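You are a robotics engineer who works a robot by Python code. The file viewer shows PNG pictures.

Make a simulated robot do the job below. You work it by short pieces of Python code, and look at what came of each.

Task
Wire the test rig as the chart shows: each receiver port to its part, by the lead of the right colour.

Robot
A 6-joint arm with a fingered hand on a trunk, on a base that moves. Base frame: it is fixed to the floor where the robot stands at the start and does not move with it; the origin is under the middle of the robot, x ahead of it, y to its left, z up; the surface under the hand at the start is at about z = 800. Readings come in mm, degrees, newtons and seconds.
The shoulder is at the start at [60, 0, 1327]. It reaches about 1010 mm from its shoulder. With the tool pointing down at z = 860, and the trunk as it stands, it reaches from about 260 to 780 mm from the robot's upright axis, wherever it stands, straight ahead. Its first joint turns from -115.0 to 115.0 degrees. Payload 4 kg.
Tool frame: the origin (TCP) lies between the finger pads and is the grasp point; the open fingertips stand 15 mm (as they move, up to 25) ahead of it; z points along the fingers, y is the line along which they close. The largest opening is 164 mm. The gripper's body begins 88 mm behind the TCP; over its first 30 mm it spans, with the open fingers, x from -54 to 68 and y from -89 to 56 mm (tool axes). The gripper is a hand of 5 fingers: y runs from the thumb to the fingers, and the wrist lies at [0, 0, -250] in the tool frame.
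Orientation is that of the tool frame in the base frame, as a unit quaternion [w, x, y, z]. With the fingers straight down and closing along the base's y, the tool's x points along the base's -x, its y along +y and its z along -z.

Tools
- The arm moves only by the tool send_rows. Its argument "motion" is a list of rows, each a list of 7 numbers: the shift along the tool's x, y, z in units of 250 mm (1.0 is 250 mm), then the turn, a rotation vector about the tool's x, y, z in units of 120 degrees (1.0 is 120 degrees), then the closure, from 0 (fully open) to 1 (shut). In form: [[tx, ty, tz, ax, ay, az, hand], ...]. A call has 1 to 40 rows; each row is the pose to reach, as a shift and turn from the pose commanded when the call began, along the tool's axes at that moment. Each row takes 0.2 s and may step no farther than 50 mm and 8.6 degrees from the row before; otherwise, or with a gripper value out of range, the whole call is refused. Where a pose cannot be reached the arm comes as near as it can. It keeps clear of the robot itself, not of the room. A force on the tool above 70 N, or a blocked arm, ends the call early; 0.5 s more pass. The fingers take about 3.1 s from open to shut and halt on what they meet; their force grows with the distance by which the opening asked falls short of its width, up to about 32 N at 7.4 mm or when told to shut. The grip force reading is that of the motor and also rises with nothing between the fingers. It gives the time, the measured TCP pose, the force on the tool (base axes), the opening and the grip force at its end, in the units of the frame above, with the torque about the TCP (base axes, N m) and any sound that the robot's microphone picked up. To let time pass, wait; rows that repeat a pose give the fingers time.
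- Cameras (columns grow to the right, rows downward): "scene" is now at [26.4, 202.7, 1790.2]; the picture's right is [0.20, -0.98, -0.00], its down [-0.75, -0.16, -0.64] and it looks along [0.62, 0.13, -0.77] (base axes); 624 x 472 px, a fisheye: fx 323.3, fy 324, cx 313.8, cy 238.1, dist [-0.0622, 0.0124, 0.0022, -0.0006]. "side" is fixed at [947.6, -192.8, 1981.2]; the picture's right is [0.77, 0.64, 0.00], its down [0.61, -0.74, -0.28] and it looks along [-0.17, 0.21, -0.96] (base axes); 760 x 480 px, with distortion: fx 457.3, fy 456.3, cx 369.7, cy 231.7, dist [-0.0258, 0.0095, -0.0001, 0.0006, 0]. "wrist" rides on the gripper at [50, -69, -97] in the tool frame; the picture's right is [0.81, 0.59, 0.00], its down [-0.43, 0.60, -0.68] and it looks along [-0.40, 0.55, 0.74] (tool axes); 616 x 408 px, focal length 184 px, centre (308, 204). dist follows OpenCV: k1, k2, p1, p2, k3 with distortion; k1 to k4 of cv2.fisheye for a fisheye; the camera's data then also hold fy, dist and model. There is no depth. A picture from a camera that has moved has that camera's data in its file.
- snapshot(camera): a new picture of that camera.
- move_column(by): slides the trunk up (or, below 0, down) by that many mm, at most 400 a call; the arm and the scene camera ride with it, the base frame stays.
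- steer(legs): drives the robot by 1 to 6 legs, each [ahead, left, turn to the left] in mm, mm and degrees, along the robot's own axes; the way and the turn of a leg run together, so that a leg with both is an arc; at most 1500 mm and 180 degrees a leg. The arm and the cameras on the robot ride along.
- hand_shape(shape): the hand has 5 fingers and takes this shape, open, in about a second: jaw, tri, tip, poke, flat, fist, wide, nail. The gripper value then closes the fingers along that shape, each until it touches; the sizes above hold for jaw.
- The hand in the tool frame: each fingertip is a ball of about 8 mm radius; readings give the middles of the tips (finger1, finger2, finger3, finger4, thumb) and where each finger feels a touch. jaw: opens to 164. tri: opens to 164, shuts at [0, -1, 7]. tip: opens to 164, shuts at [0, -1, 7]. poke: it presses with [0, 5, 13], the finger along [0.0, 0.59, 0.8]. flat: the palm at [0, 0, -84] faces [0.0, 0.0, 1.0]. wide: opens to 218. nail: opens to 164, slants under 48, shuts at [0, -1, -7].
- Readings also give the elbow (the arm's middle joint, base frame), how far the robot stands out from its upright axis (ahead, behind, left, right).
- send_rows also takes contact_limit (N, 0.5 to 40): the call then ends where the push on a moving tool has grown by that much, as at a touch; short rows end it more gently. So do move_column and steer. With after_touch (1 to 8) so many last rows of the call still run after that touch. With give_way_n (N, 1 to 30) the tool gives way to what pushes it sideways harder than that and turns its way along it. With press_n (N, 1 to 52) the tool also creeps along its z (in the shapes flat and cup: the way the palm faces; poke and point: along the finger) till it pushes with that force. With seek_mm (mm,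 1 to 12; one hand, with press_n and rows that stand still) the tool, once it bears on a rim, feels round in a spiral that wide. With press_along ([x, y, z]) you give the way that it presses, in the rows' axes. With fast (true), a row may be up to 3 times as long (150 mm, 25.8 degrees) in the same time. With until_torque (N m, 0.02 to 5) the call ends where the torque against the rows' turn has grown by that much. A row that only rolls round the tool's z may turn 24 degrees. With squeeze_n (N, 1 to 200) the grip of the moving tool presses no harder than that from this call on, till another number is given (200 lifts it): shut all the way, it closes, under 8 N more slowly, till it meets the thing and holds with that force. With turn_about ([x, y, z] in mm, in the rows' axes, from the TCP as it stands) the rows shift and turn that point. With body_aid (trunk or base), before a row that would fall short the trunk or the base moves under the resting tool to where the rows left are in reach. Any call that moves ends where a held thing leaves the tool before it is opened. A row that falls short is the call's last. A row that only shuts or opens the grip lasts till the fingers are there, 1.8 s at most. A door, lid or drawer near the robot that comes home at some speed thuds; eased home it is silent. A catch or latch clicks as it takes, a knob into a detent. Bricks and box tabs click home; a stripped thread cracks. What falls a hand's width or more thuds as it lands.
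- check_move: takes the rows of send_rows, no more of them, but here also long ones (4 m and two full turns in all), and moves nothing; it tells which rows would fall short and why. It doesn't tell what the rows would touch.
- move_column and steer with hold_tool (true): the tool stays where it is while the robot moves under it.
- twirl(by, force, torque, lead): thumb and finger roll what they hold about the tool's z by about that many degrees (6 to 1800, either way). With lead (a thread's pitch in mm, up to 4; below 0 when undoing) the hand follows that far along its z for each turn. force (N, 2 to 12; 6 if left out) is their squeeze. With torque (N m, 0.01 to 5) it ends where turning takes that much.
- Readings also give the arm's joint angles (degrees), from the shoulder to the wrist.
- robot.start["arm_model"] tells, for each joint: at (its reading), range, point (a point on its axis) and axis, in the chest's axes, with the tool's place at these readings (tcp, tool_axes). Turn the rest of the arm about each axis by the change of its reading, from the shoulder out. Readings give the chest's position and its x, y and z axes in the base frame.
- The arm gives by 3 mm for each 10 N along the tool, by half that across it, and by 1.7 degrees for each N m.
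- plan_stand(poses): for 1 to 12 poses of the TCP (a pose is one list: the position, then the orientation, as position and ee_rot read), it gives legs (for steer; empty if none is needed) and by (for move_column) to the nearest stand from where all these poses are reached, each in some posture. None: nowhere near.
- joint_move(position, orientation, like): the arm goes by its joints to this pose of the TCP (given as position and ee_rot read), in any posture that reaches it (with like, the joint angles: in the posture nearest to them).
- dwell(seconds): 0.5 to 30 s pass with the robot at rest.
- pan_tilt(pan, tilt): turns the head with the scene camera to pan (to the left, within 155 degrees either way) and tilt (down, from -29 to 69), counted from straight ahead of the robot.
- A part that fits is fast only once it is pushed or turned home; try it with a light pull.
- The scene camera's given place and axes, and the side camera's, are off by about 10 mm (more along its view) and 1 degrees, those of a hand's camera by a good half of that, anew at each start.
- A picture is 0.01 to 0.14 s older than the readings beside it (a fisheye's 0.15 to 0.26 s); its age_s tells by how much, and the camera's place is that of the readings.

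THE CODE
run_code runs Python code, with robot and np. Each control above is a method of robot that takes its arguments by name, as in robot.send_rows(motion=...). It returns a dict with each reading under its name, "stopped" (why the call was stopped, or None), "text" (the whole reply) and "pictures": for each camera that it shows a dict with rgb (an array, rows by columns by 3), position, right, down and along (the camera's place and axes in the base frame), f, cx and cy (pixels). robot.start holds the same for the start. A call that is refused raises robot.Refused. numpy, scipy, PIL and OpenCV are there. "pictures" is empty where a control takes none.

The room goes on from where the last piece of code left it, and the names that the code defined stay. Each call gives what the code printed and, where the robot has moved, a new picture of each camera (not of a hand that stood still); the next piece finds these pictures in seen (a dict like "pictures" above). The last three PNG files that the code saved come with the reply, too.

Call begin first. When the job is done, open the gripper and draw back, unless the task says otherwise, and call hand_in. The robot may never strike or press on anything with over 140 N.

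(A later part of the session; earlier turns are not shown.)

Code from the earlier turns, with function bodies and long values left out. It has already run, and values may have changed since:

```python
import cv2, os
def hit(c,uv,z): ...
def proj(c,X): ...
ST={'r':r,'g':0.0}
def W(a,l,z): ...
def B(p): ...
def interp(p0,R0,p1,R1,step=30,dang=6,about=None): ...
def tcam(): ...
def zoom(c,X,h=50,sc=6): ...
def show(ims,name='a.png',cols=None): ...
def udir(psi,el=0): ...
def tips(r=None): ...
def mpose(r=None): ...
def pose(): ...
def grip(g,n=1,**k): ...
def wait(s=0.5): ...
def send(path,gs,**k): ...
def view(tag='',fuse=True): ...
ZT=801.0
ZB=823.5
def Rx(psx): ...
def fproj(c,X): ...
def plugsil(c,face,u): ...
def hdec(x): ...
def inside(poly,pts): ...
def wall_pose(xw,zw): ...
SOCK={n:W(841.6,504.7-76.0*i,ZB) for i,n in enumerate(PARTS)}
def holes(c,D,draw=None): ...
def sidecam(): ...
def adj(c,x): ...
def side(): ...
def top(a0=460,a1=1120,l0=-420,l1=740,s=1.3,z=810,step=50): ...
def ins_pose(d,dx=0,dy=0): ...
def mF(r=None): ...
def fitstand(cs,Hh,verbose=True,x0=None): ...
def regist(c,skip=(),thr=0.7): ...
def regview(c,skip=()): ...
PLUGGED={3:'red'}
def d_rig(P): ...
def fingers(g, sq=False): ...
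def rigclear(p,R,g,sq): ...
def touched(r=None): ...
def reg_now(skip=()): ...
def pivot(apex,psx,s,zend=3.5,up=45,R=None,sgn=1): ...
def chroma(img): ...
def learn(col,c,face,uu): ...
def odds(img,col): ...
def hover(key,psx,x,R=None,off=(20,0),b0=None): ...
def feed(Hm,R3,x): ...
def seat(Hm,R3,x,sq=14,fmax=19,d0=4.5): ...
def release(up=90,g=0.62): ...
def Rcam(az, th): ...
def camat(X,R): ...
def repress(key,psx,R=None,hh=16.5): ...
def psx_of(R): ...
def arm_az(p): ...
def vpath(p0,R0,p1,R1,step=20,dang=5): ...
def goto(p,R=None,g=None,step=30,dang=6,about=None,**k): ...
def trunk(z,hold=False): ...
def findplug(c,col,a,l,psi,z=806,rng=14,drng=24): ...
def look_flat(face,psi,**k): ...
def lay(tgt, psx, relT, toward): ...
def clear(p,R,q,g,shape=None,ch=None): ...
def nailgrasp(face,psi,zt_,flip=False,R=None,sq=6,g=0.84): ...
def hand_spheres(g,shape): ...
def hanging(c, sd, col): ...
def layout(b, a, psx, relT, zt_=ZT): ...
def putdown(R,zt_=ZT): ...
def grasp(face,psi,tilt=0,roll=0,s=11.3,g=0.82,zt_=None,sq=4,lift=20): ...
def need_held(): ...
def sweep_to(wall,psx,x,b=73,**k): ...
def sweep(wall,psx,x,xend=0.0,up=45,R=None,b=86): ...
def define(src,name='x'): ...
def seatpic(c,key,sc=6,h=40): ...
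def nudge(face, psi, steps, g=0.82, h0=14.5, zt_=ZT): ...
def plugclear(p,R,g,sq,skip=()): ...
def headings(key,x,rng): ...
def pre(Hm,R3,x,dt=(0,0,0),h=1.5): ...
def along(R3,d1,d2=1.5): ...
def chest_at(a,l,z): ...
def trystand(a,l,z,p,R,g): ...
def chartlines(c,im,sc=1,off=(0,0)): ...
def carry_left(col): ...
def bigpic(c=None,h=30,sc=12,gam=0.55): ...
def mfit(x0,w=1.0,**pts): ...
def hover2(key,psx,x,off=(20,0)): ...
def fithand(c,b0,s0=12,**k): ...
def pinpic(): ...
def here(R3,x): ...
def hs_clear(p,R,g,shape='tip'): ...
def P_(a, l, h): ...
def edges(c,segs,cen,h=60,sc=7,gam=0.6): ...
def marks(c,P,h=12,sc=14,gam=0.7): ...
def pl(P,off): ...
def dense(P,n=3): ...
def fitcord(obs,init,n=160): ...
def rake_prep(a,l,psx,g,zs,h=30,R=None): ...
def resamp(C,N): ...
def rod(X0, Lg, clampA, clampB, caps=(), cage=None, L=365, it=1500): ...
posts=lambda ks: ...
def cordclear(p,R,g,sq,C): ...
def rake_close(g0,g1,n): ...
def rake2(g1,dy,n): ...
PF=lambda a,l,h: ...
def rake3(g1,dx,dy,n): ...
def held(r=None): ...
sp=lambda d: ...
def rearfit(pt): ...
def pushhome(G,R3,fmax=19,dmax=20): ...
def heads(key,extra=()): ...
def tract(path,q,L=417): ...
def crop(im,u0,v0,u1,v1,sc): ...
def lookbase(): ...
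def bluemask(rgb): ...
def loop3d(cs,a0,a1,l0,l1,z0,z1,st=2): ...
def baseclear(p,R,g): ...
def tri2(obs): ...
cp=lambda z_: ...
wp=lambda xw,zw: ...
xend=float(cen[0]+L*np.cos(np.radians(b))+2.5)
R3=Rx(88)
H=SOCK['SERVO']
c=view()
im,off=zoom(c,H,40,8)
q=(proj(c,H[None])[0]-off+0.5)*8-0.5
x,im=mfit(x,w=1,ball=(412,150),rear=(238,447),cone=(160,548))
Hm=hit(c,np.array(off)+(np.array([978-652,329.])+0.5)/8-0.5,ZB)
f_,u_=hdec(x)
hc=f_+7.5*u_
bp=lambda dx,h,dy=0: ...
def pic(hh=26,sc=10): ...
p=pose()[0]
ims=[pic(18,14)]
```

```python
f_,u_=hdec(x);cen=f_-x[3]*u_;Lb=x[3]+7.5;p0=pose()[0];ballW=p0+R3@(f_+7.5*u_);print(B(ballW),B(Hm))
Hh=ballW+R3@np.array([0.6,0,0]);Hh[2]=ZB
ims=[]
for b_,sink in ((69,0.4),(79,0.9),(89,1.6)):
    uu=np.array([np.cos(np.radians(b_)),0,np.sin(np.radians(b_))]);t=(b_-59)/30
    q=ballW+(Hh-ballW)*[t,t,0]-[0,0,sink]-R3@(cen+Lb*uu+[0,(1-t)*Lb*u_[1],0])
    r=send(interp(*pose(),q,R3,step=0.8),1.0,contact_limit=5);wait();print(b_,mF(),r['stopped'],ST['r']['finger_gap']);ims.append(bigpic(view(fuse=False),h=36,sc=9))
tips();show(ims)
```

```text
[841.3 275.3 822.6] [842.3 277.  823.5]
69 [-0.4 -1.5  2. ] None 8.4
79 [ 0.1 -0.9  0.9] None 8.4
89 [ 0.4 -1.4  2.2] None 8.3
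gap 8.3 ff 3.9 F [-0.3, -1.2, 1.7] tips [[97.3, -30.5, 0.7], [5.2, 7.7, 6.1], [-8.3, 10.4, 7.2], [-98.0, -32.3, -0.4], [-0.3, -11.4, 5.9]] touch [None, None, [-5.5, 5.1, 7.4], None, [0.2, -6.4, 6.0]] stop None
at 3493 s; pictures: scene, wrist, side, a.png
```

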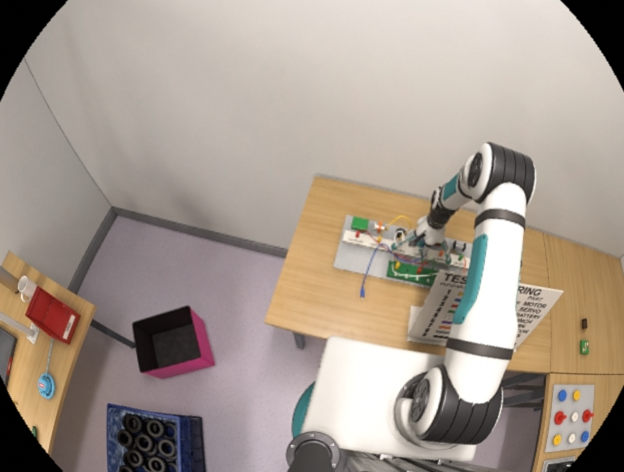

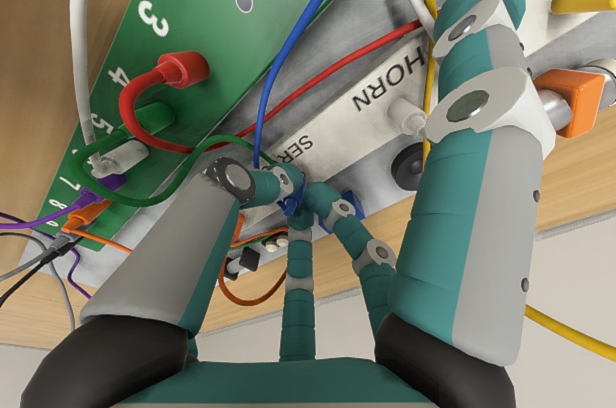

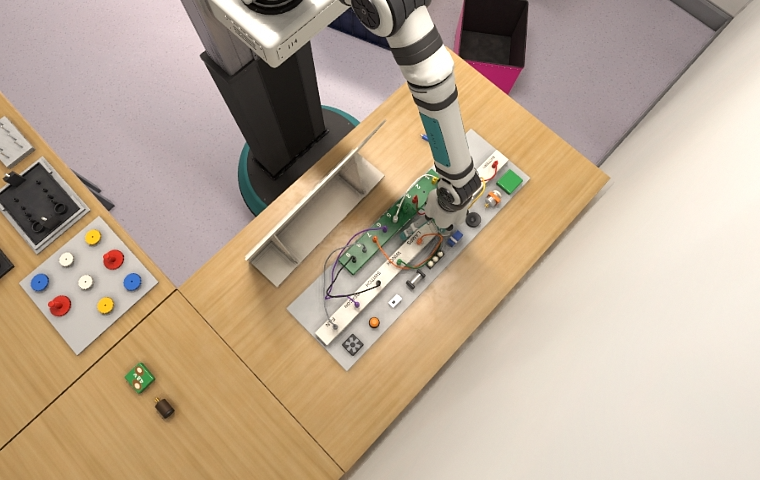

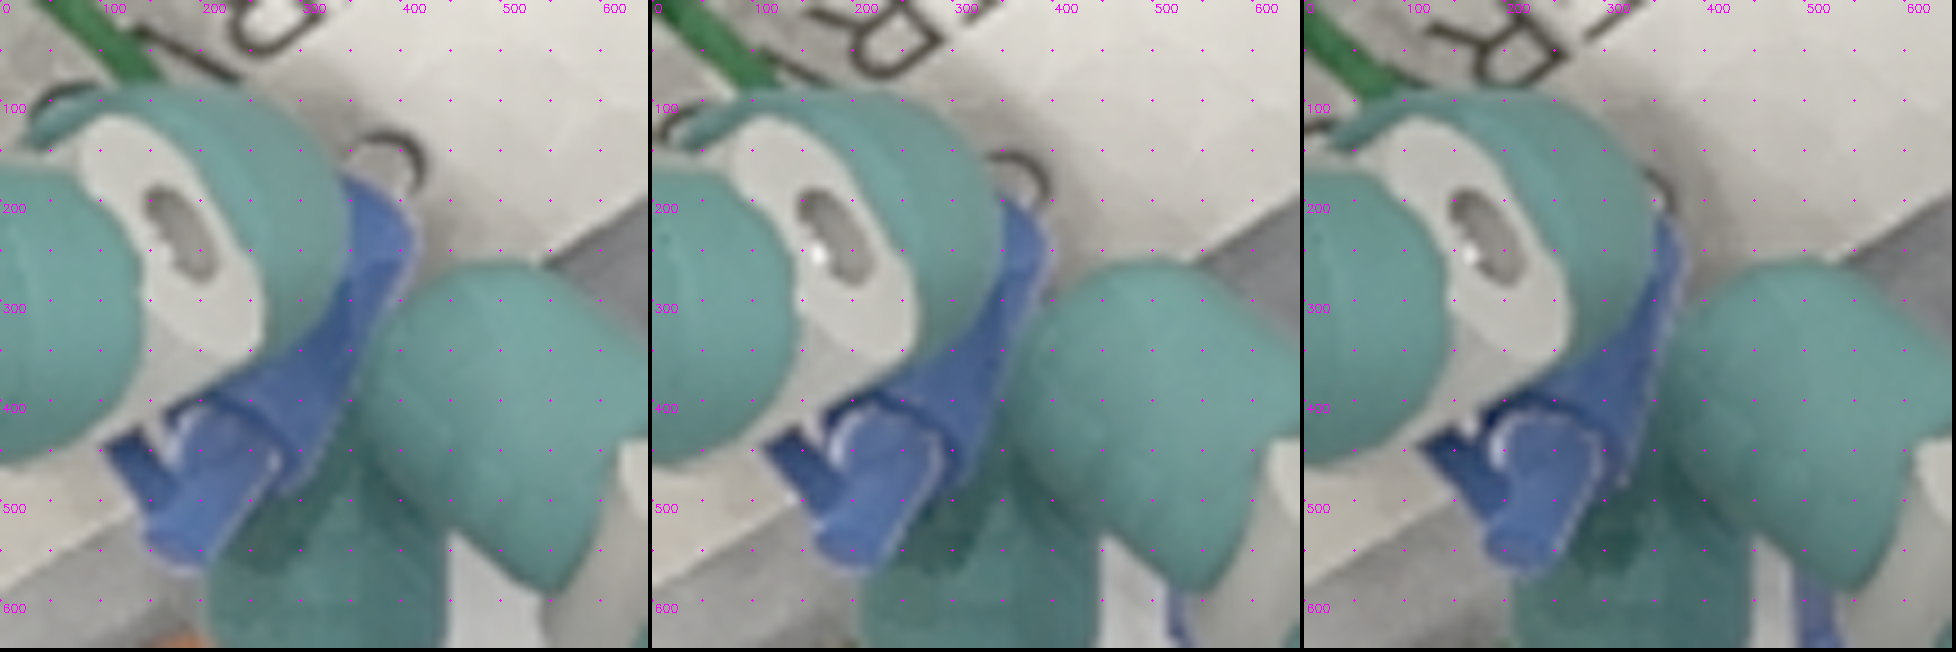

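```python
q0=pose()[0];ims=[]
for dx,dz in ((1.5,1.0),(2.5,2.5),(2.5,4.0),(2.5,5.5),(2.5,7.0)):
    r=send(interp(*pose(),q0+R3@np.array([dx,0,dz]),R3,step=0.8),1.0);wait();F=mF();print(dx,dz,F,ST['r']['finger_gap'],(R3.T@(Hm-mpose()[0])).round(1))
    if dz in (2.5,): ims.append(bigpic(view(fuse=False),h=36,sc=9))
    if F[2]>5.5: break
ims.append(bigpic(view(fuse=False),h=36,sc=9));tips();show(ims);rearfit(None)
```

```text
1.5 1.0 [ 0.2 -0.9  2.3] 8.3 [-3.1 -0.  29.6]
2.5 2.5 [ 0.6 -0.8  3.1] 8.4 [-4.3  0.7 27.2]
2.5 4.0 [-0.1 -0.3  3.8] 8.5 [-3.1 -1.3 26.2]
2.5 5.5 [ 0.1 -0.1  2.6] 8.4 [-3.4 -1.5 22.8]
2.5 7.0 [ 0.5 -0.3  4.5] 8.5 [-3.9  0.1 22.1]
gap 8.5 ff 4.1 F [0.1, 0.2, 3.1] tips [[97.3, -30.5, 0.7], [5.2, 7.7, 6.1], [-6.5, 9.5, 7.1], [-98.0, -32.3, -0.4], [0.0, -9.6, 5.2]] touch [None, None, [-3.3, 5.9, 6.7], None, [-2.0, -7.3, 5.1]] stop None
hole in tool [-4.   0.1 22.1]
[(0, array([269., 545.])), (2, array([271., 525.])), (4, array([272., 505.])), (6, array([274., 486.])), (8, array([275., 467.])), (10, array([277., 449.]))]
at 3499 s; pictures: scene, wrist, side, a.png
```

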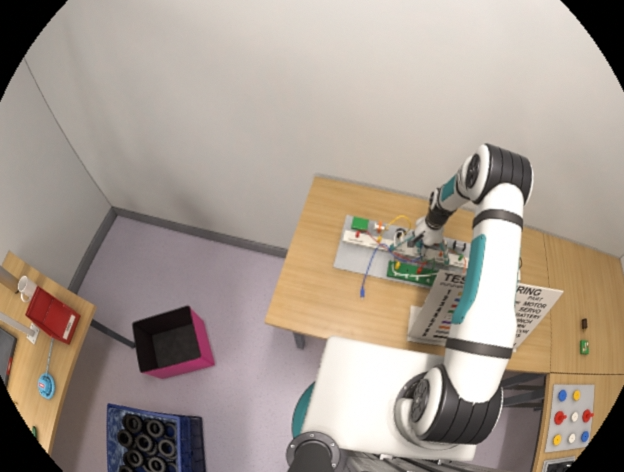

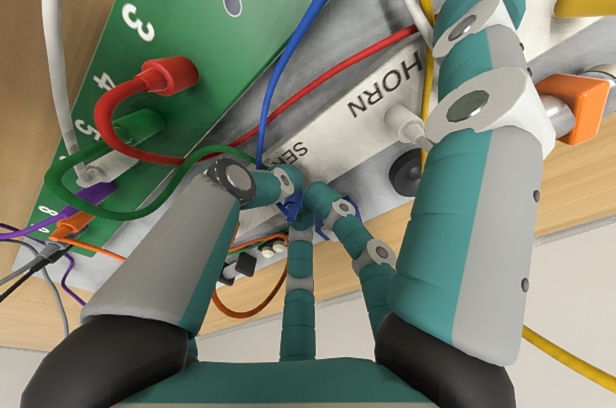

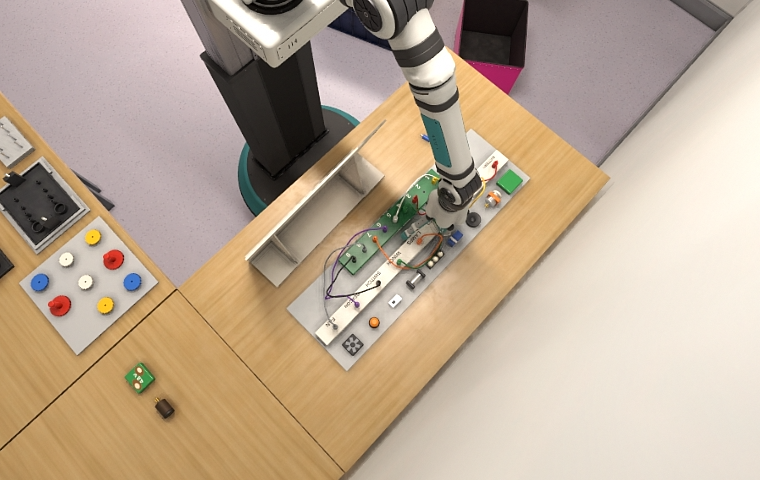

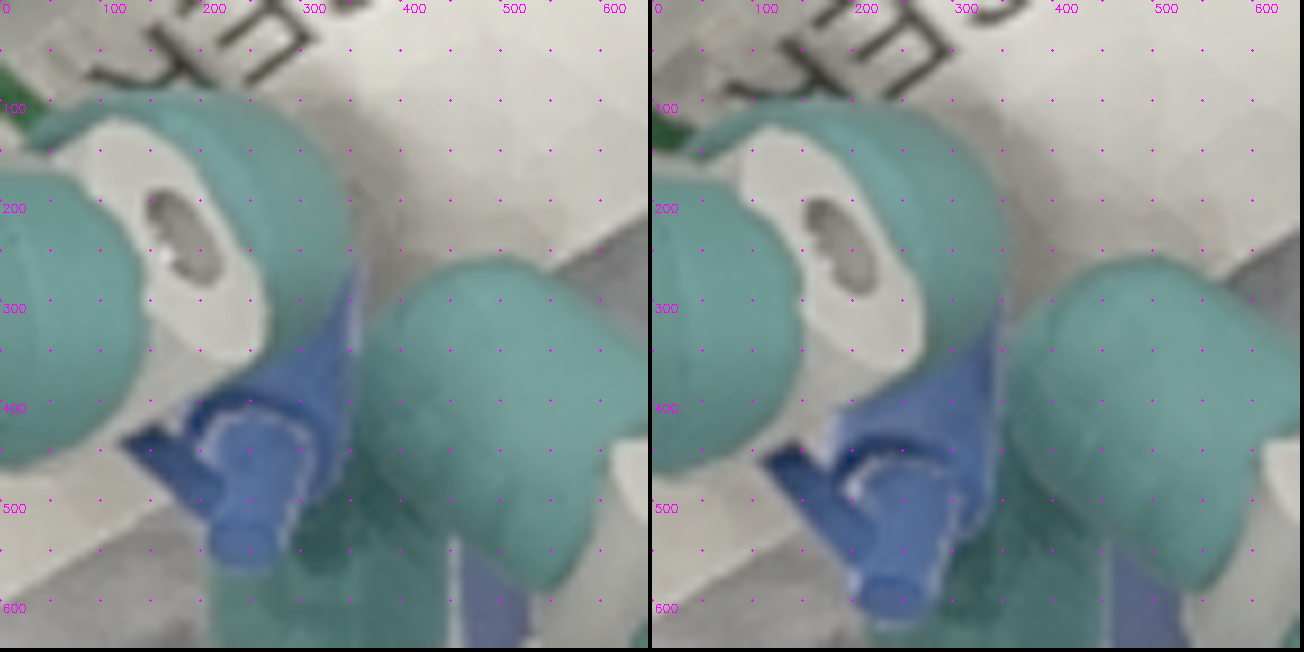

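```python
G=Hh+[0,0,19.5]-R3@np.array([0.3,-0.9,6.3]);p=pose()[0];print(R3.T@(G-p))
send([(p+[0,0,1.8],R3)],1.0)
r=send([(p+[0,0,1.8],R3)]+[(p+[0,0,1.8]+(G-p-[0,0,1.8])*t,R3) for t in (0.5,1.0,1.0)],0.895,squeeze_n=200)
i1=bigpic(view(fuse=False),h=42,sc=7)
grip(1.0,3,squeeze_n=5);wait();tips();i2=bigpic(view(fuse=False),h=42,sc=7);show([i1,i2])
```

```text
[-4.7 -0.  -5.6]
gap 7.6 ff 5.2 F [-0.5, 0.7, -1.1] tips [[94.7, -31.2, 3.2], [7.5, 9.2, 7.4], [-6.9, 9.4, 6.8], [-92.8, -30.0, 2.9], [-0.2, -11.6, 7.0]] touch [None, [2.8, 4.7, 7.0], [-3.0, 5.0, 5.6], None, [0.0, -6.1, 6.7]] stop None
at 3503 s; pictures: scene, wrist, side, a.png
```

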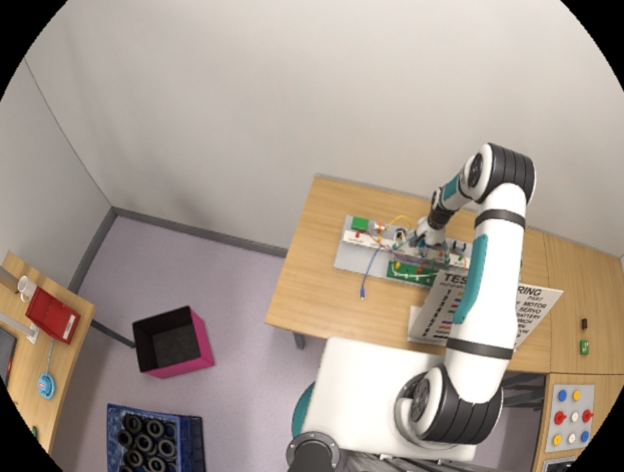

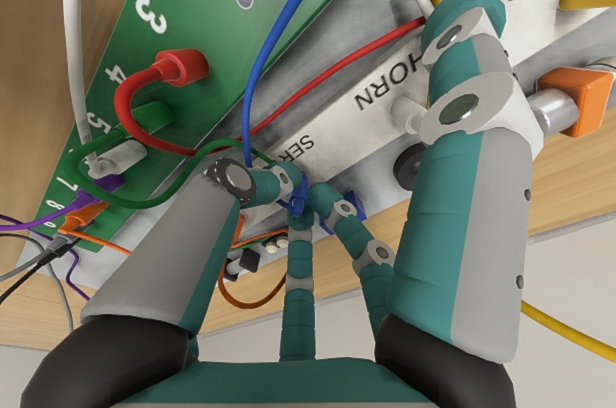

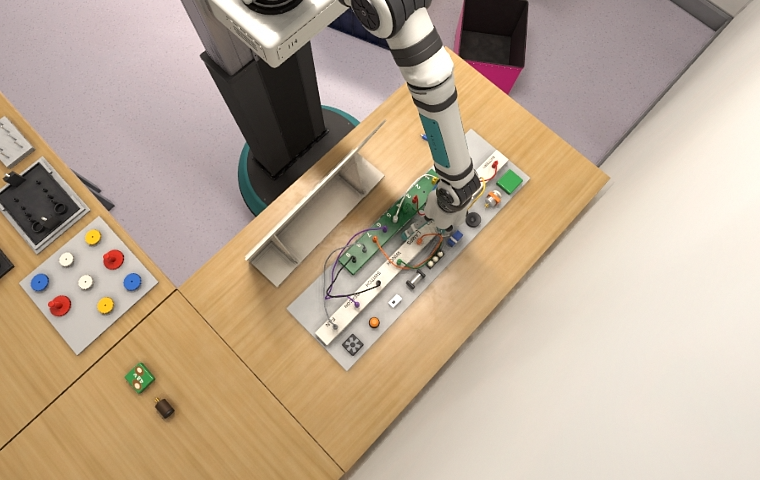

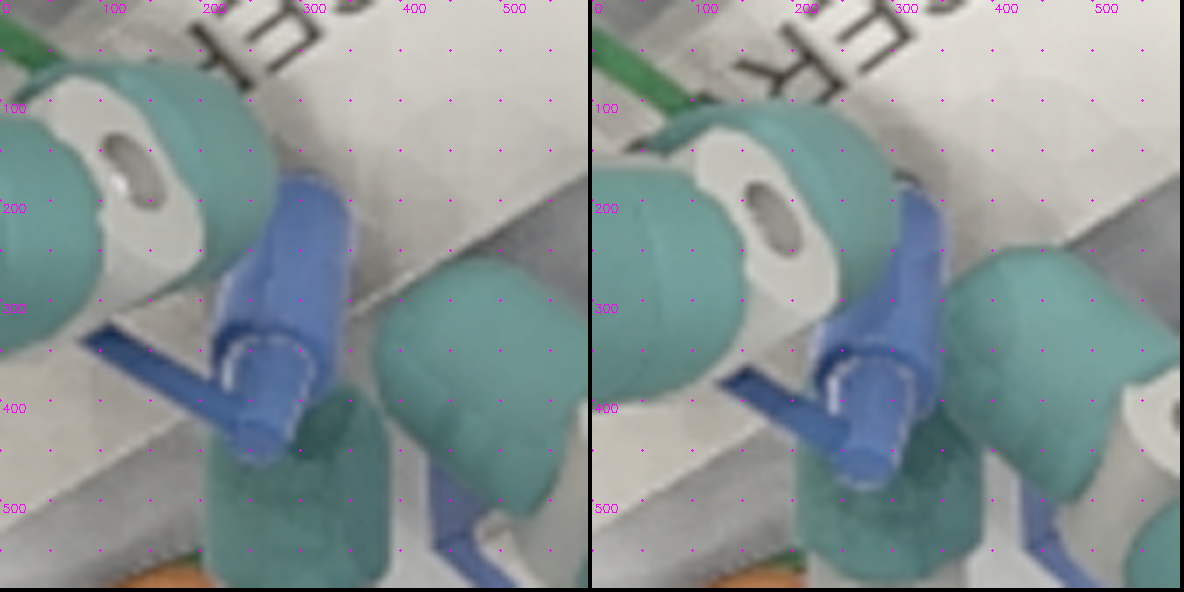

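```python
pushhome(G,R3);tips();show([bigpic(view(fuse=False),h=42,sc=7)])
```

```text
gap 6.2 ff 13.7 F [-1.5, 0.2, -1.2] tips [[89.9, -29.0, 4.9], [7.5, 9.2, 7.4], [-6.9, 9.4, 6.8], [-89.5, -28.3, 4.1], [-0.1, -11.4, 7.7]] touch [None, [3.9, 5.4, 7.0], [-4.0, 4.1, 6.8], None, [0.2, -5.6, 6.7]] stop None
  d 1.5 sank 0.3 F [-1.2  0.3  2.9] gap 6.2 
  d 3.0 sank -0.5 F [-1.8 -0.7  6.5] gap 6.3 
  d 4.5 sank 0.2 F [-0.3 -0.4  8.1] gap 6.3 
  d 6.0 sank 0.6 F [-0.9  0.9  9.2] gap 6.3 
  d 7.5 sank 1.2 F [-2.1  0.   8.4] gap 6.3 
  d 9.0 sank 4.3 F [-2.4  0.5  7.9] gap 6.3 
  d 10.5 sank 4.4 F [-1.8  0.2 10.5] gap 6.3 
  d 12.0 sank 4.5 F [-1.6  0.5 10.9] gap 6.4 
  d 13.5 sank 4.9 F [-3.   2.3 15.8] gap 6.5 
  d 15.0 sank 5.9 F [-4.6  0.2 18.2] gap 6.6 
  d 16.5 sank 6.3 F [-3.6  1.6 21.1] gap 6.5 
unloaded sank 4.4 [0.8 2.2 0.1]
gap 6.1 ff 13.9 F [1.0, 1.7, 0.5] tips [[88.8, -29.2, 4.1], [6.5, 9.2, 7.2], [-5.5, 8.9, 7.2], [-89.5, -28.3, 4.1], [0.1, -12.8, 7.6]] touch [None, [4.1, 5.6, 7.1], [-2.8, 5.2, 7.3], None, [0.7, -6.1, 6.5]] stop None
at 3520 s; pictures: scene, wrist, side, a.png
```

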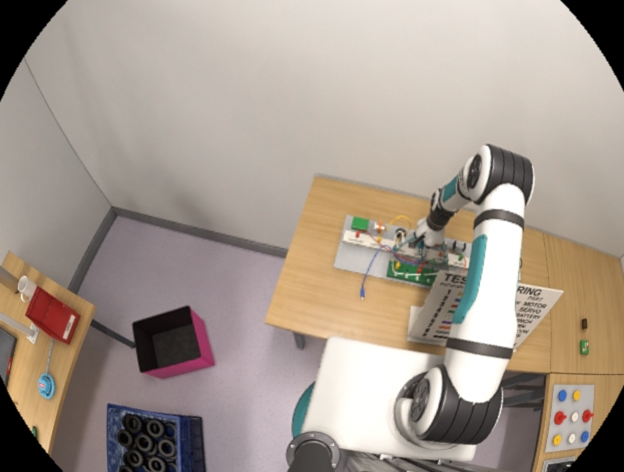

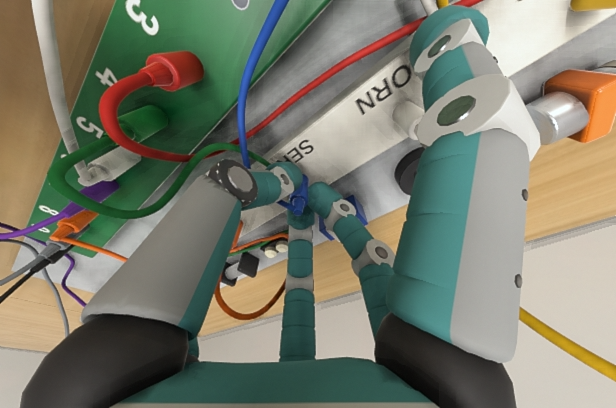

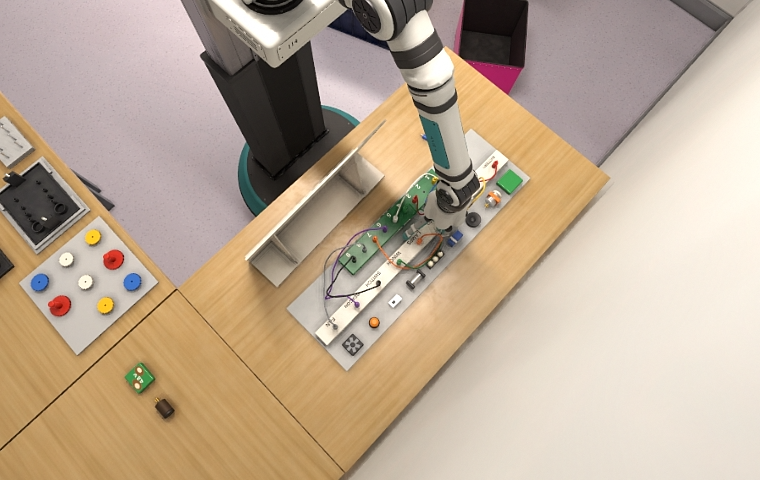

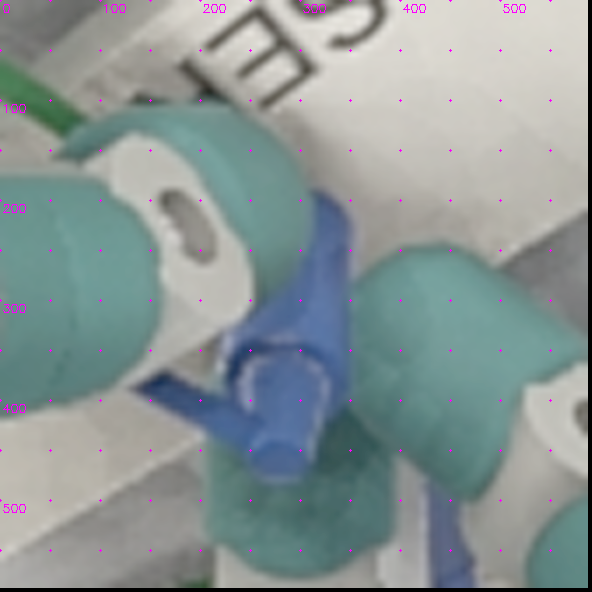

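```python
PLUGGED['SERVO']='blue'
c=release(up=45,g=0.74);wait();c2=view()
p=pose()[0];goto(p+R3@np.array([-45,0,-25]),R3,step=8,contact_limit=3);wait();c3=view()
show(seatpic(c,'SERVO')+[seatpic(c2,'SERVO')[0],seatpic(c3,'SERVO')[0]])
```

```text
at 3528 s; pictures: scene, wrist, side, a.png
```

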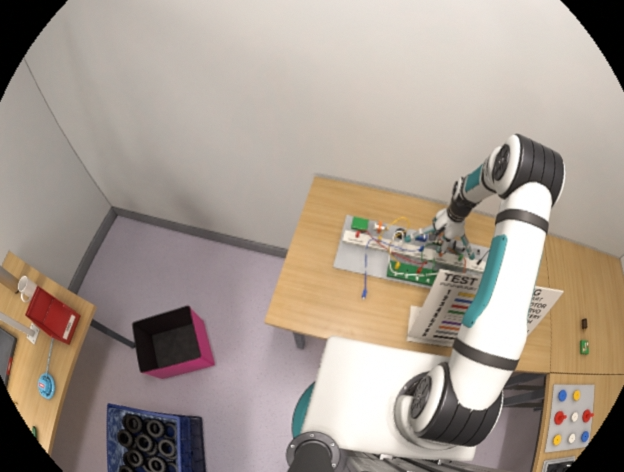

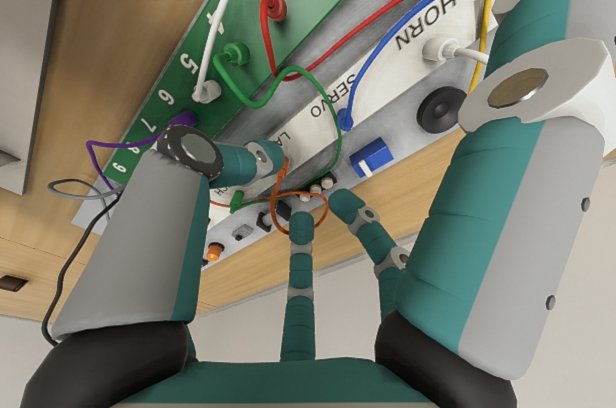

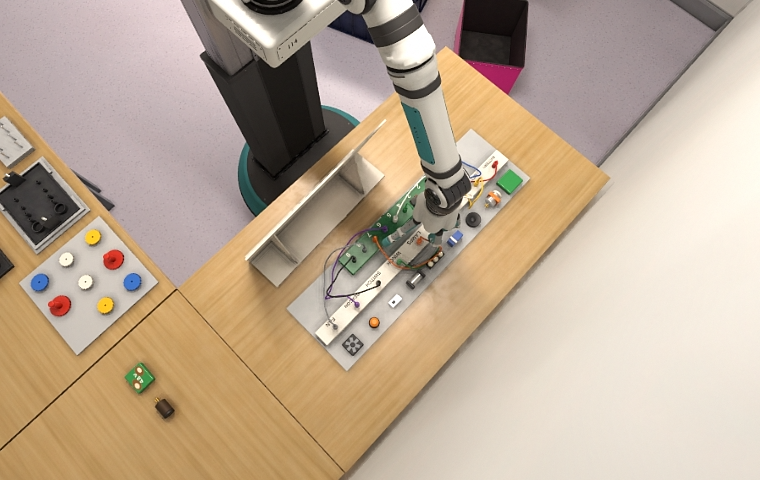

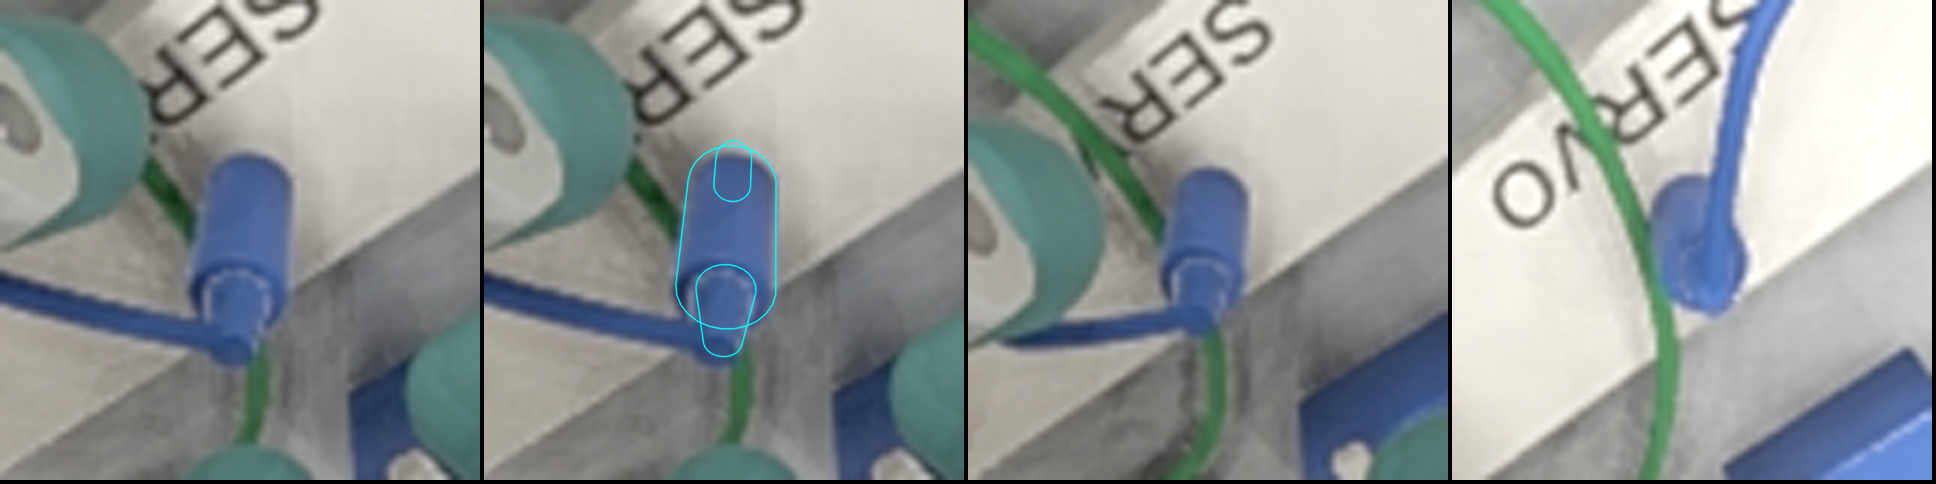

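```python
p=pose()[0];goto(np.r_[p[:2],985],R3,step=12,contact_limit=3)
goto(W(790,420,1010),Rx(110),step=20)
goto(W(680,620,1000),Rx(170),step=25,dang=7,g=0.72)
show([top(520,940,200,640,s=2.0,z=806)])
```

```text
at 3539 s; pictures: scene, wrist, side, a.png
```

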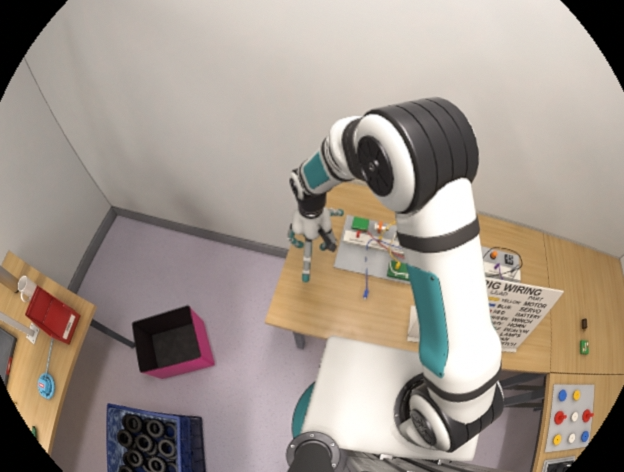

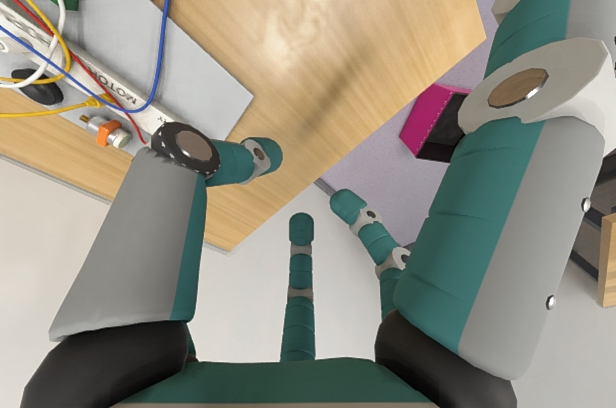

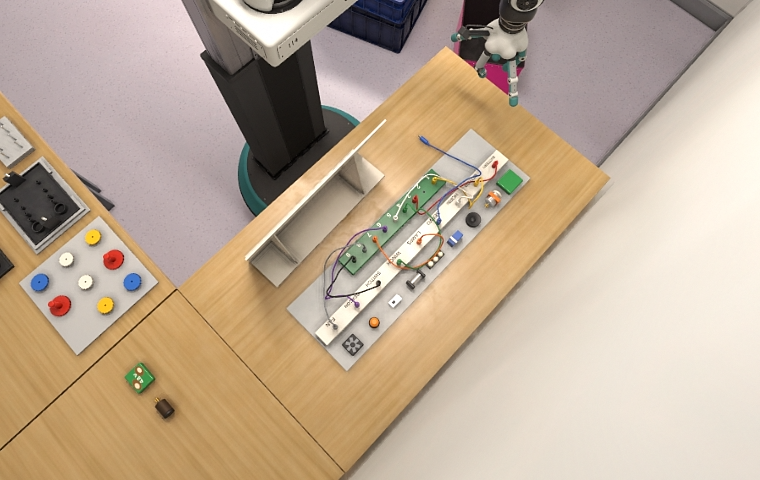

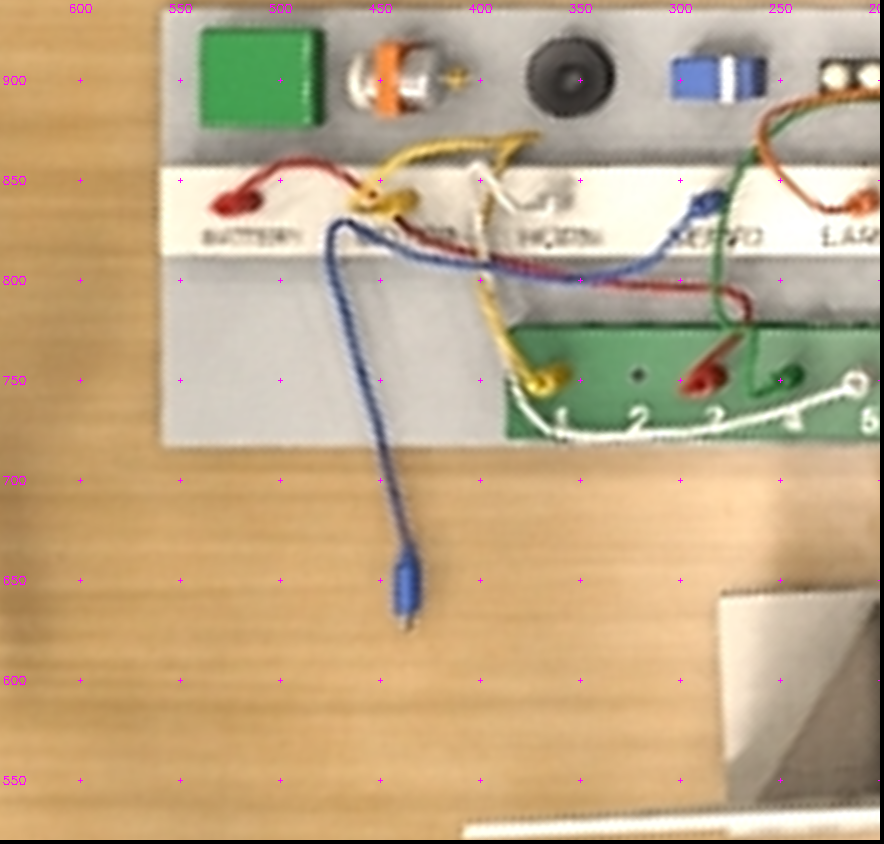

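```python
goto(W(645,450,930),Rx(180),step=20,g=0.72)
face,psi,im=look_flat(W(634,437,806),180,rng=8,drng=16)
u=udir(psi);print(rigclear(np.r_[(face-12*u)[:2],ZT+9.5]-Rx(psi)@np.array([0,-1.4,6.5]),Rx(psi),0.84,False),rigclear(np.r_[(face-12*u)[:2],ZT+9.5]-Rx(psi)@np.array([0,-1.4,6.5]),Rx(psi),1,True))
show([im,view(fuse=False)['rgb']])
```

```text
plug [634.8 437.1 806. ] 179.0 0.376
[ 0.5 11.2] [ 0.5 -0.5]
at 3544 s; pictures: scene, wrist, side, a.png
```

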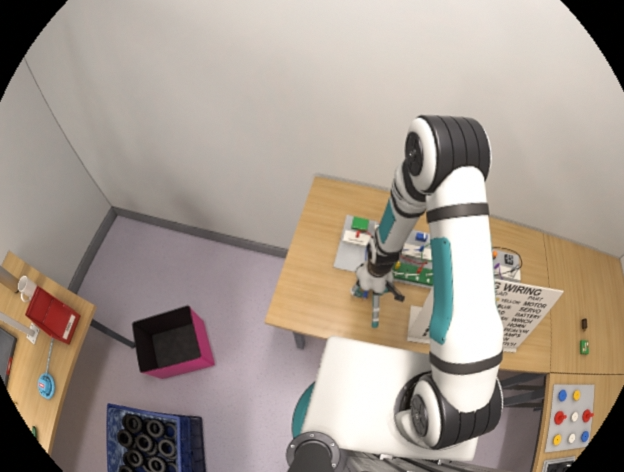

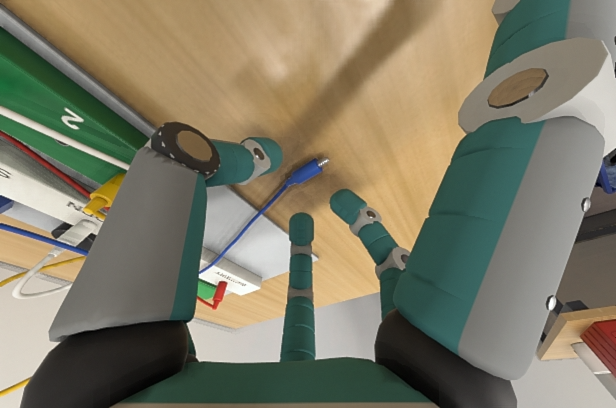

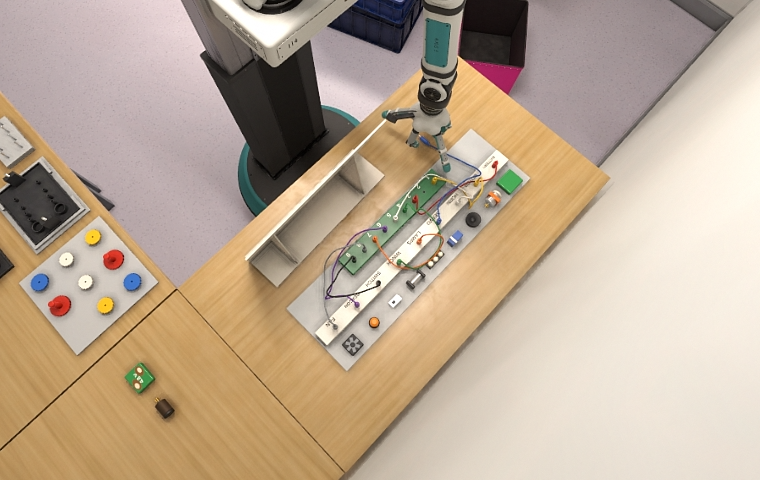

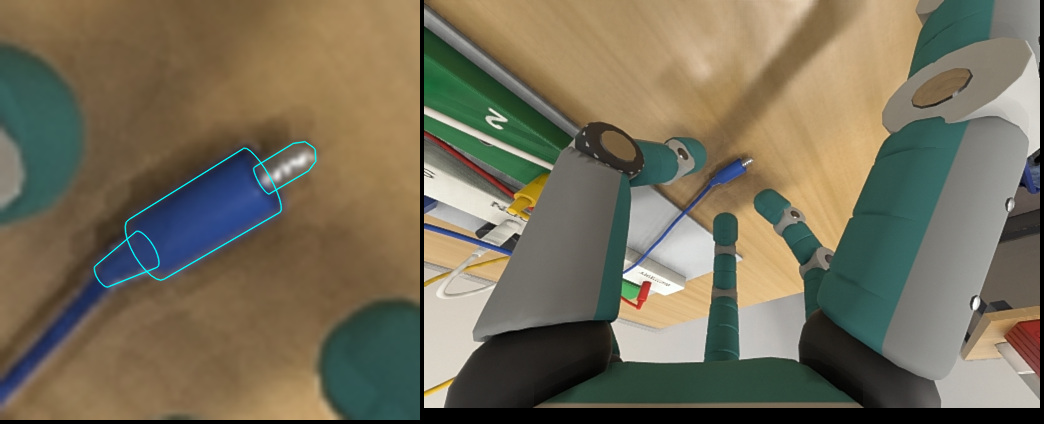

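```python
x,ims=grasp(face,psi,s=11.6,g=0.84,lift=14)
need_held()
goto(W(670,500,850),Rx(165),step=10,dang=4)
goto(W(740,590,862),Rx(145),step=12,dang=5);need_held()
xc=-8.5;yc=-0.8
goto(*cp(42),step=10,dang=5);need_held();goto(*cp(24),step=7);wait();c=view(fuse=False);tips()
show([ims[0],bigpic(c,h=36,sc=9),top(600,940,240,680,s=1.5,z=806)])
```

```text
rig clear [ 0.5 11.2] [ 0.5 -0.5]
STOPPED stopped in row 10: the force on the tool changed by as much as was ask
tips down at [9.1 9.3 8.9]
gap 9.3 ff 4.2 F [-0.3, 0.1, -0.2] tips [[97.9, -32.8, 0.5], [6.9, 10.7, 7.3], [-7.3, 11.0, 7.6], [-97.4, -32.2, 1.4], [0.9, -13.9, 6.8]] touch [None, [6.1, 4.7, 6.7], [-6.0, 5.5, 9.1], None, [-0.3, -7.9, 7.5]] stop None
gap 8.6 ff 3.4 F [0.0, -0.6, -1.1] tips [[97.9, -32.8, 0.5], [6.7, 9.9, 6.7], [-7.1, 9.4, 6.9], [-97.4, -32.2, 1.4], [0.9, -13.9, 6.8]] touch [None, [6.1, 4.7, 9.0], [-6.0, 4.6, 9.1], None, [0.6, -8.6, 9.3]] stop None
at 3561 s; pictures: scene, wrist, side, a.png
```

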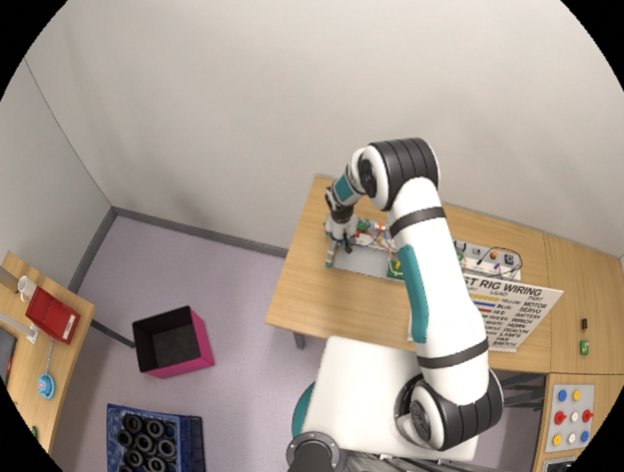

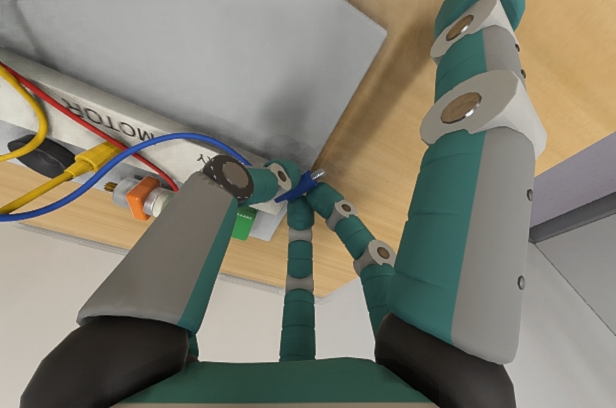

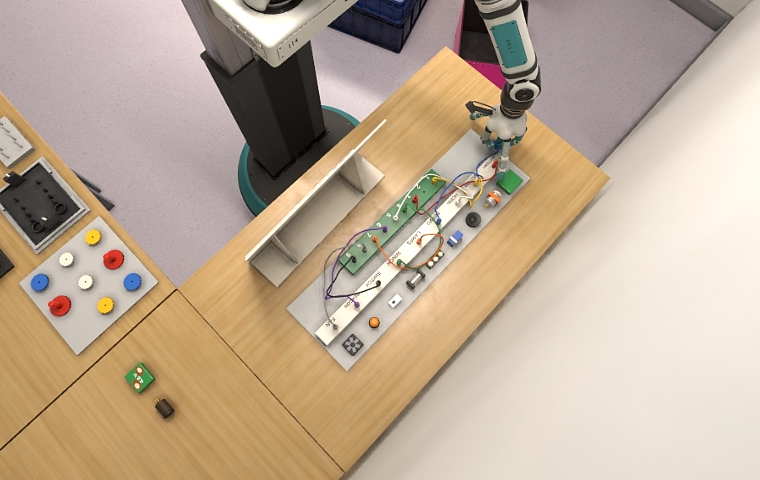

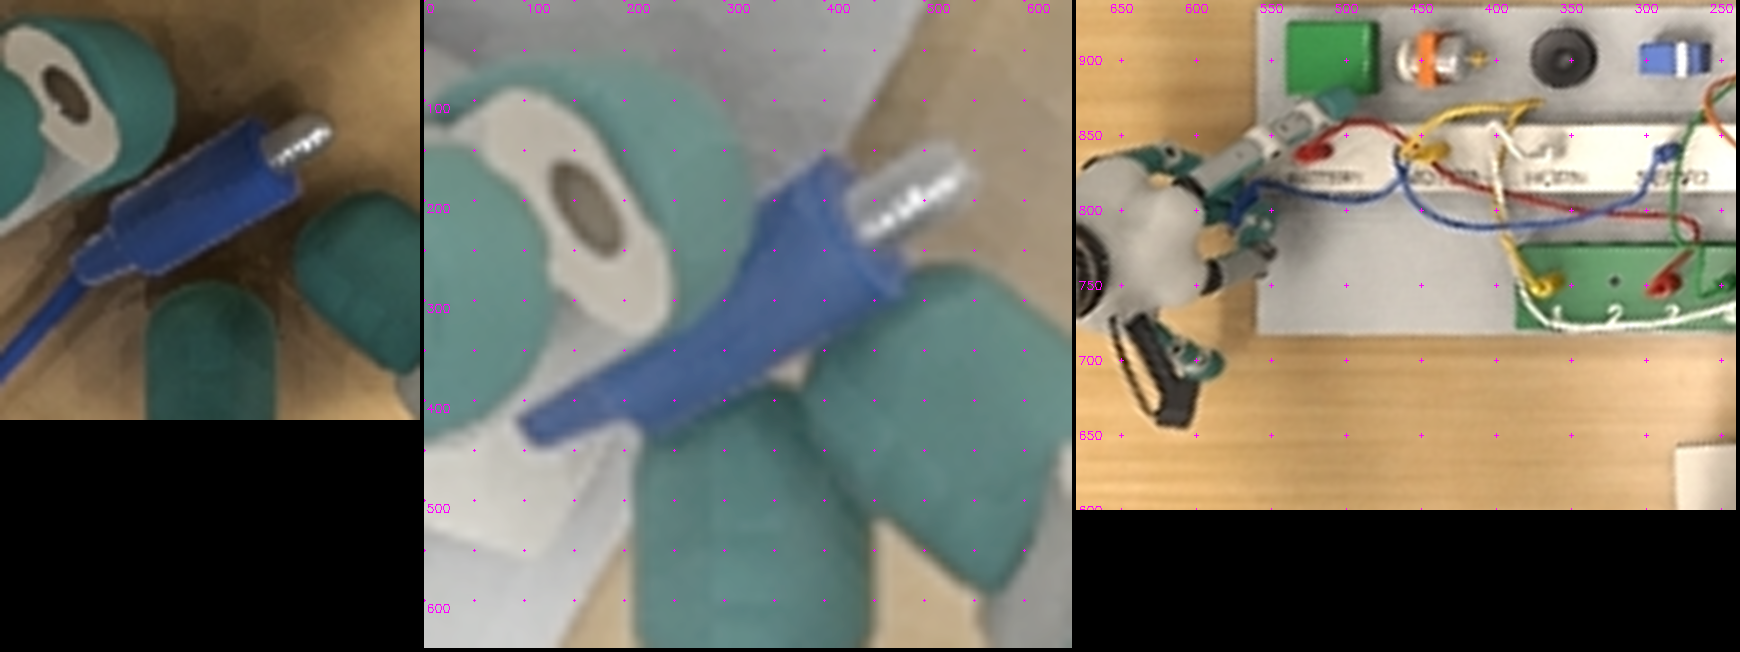

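```python
x,im=mfit([0,0,4,12,0.],w=1,ball=(520,178),face=(437,226),cone=(103,433))
f_,u_=hdec(x);yc=float(np.clip((f_-(f_[0]-xc)/u_[0]*u_)[1],-2.0,0.5))+0.3;print(yc)
ims=[]
for xc,z_ in ((-8.2,14),(-8.4,11.5),(-8.8,9.5),(-8.8,8)):
    r=goto(*cp(z_),step=1.5,contact_limit=6,minc=(10,5,-10));wait();F=mF();print(z_,F,ST['r']['finger_gap']);ims.append(bigpic(view(fuse=False),h=36,sc=9))
    if np.hypot(F[0],F[1])>5: break
tips();show(ims[-3:])
```

```text
mfit [-0.1 -0.9  3.5 12.3 -0.8] 0.9 tip [22.3 -2.4 10. ] centre [ 0.  -2.1 10. ]
-1.639386241393766
14 [-2.   0.2  4.2] 9.7
11.5 [-1.5  0.1  3.1] 9.8
9.5 [-1.9  0.6  2.3] 9.8
8 [-2.5 -1.3  3.6] 9.7
gap 9.7 ff 3.8 F [-1.8, -1.0, 4.3] tips [[97.9, -32.8, 0.5], [8.0, 9.2, 6.8], [-8.5, 8.9, 6.2], [-97.4, -32.2, 1.4], [0.5, -12.8, 6.4]] touch [None, [5.2, 5.3, 7.5], [-4.5, 4.5, 5.1], None, [-1.1, -8.1, 7.3]] stop None
at 3567 s; pictures: scene, wrist, side, a.png
```

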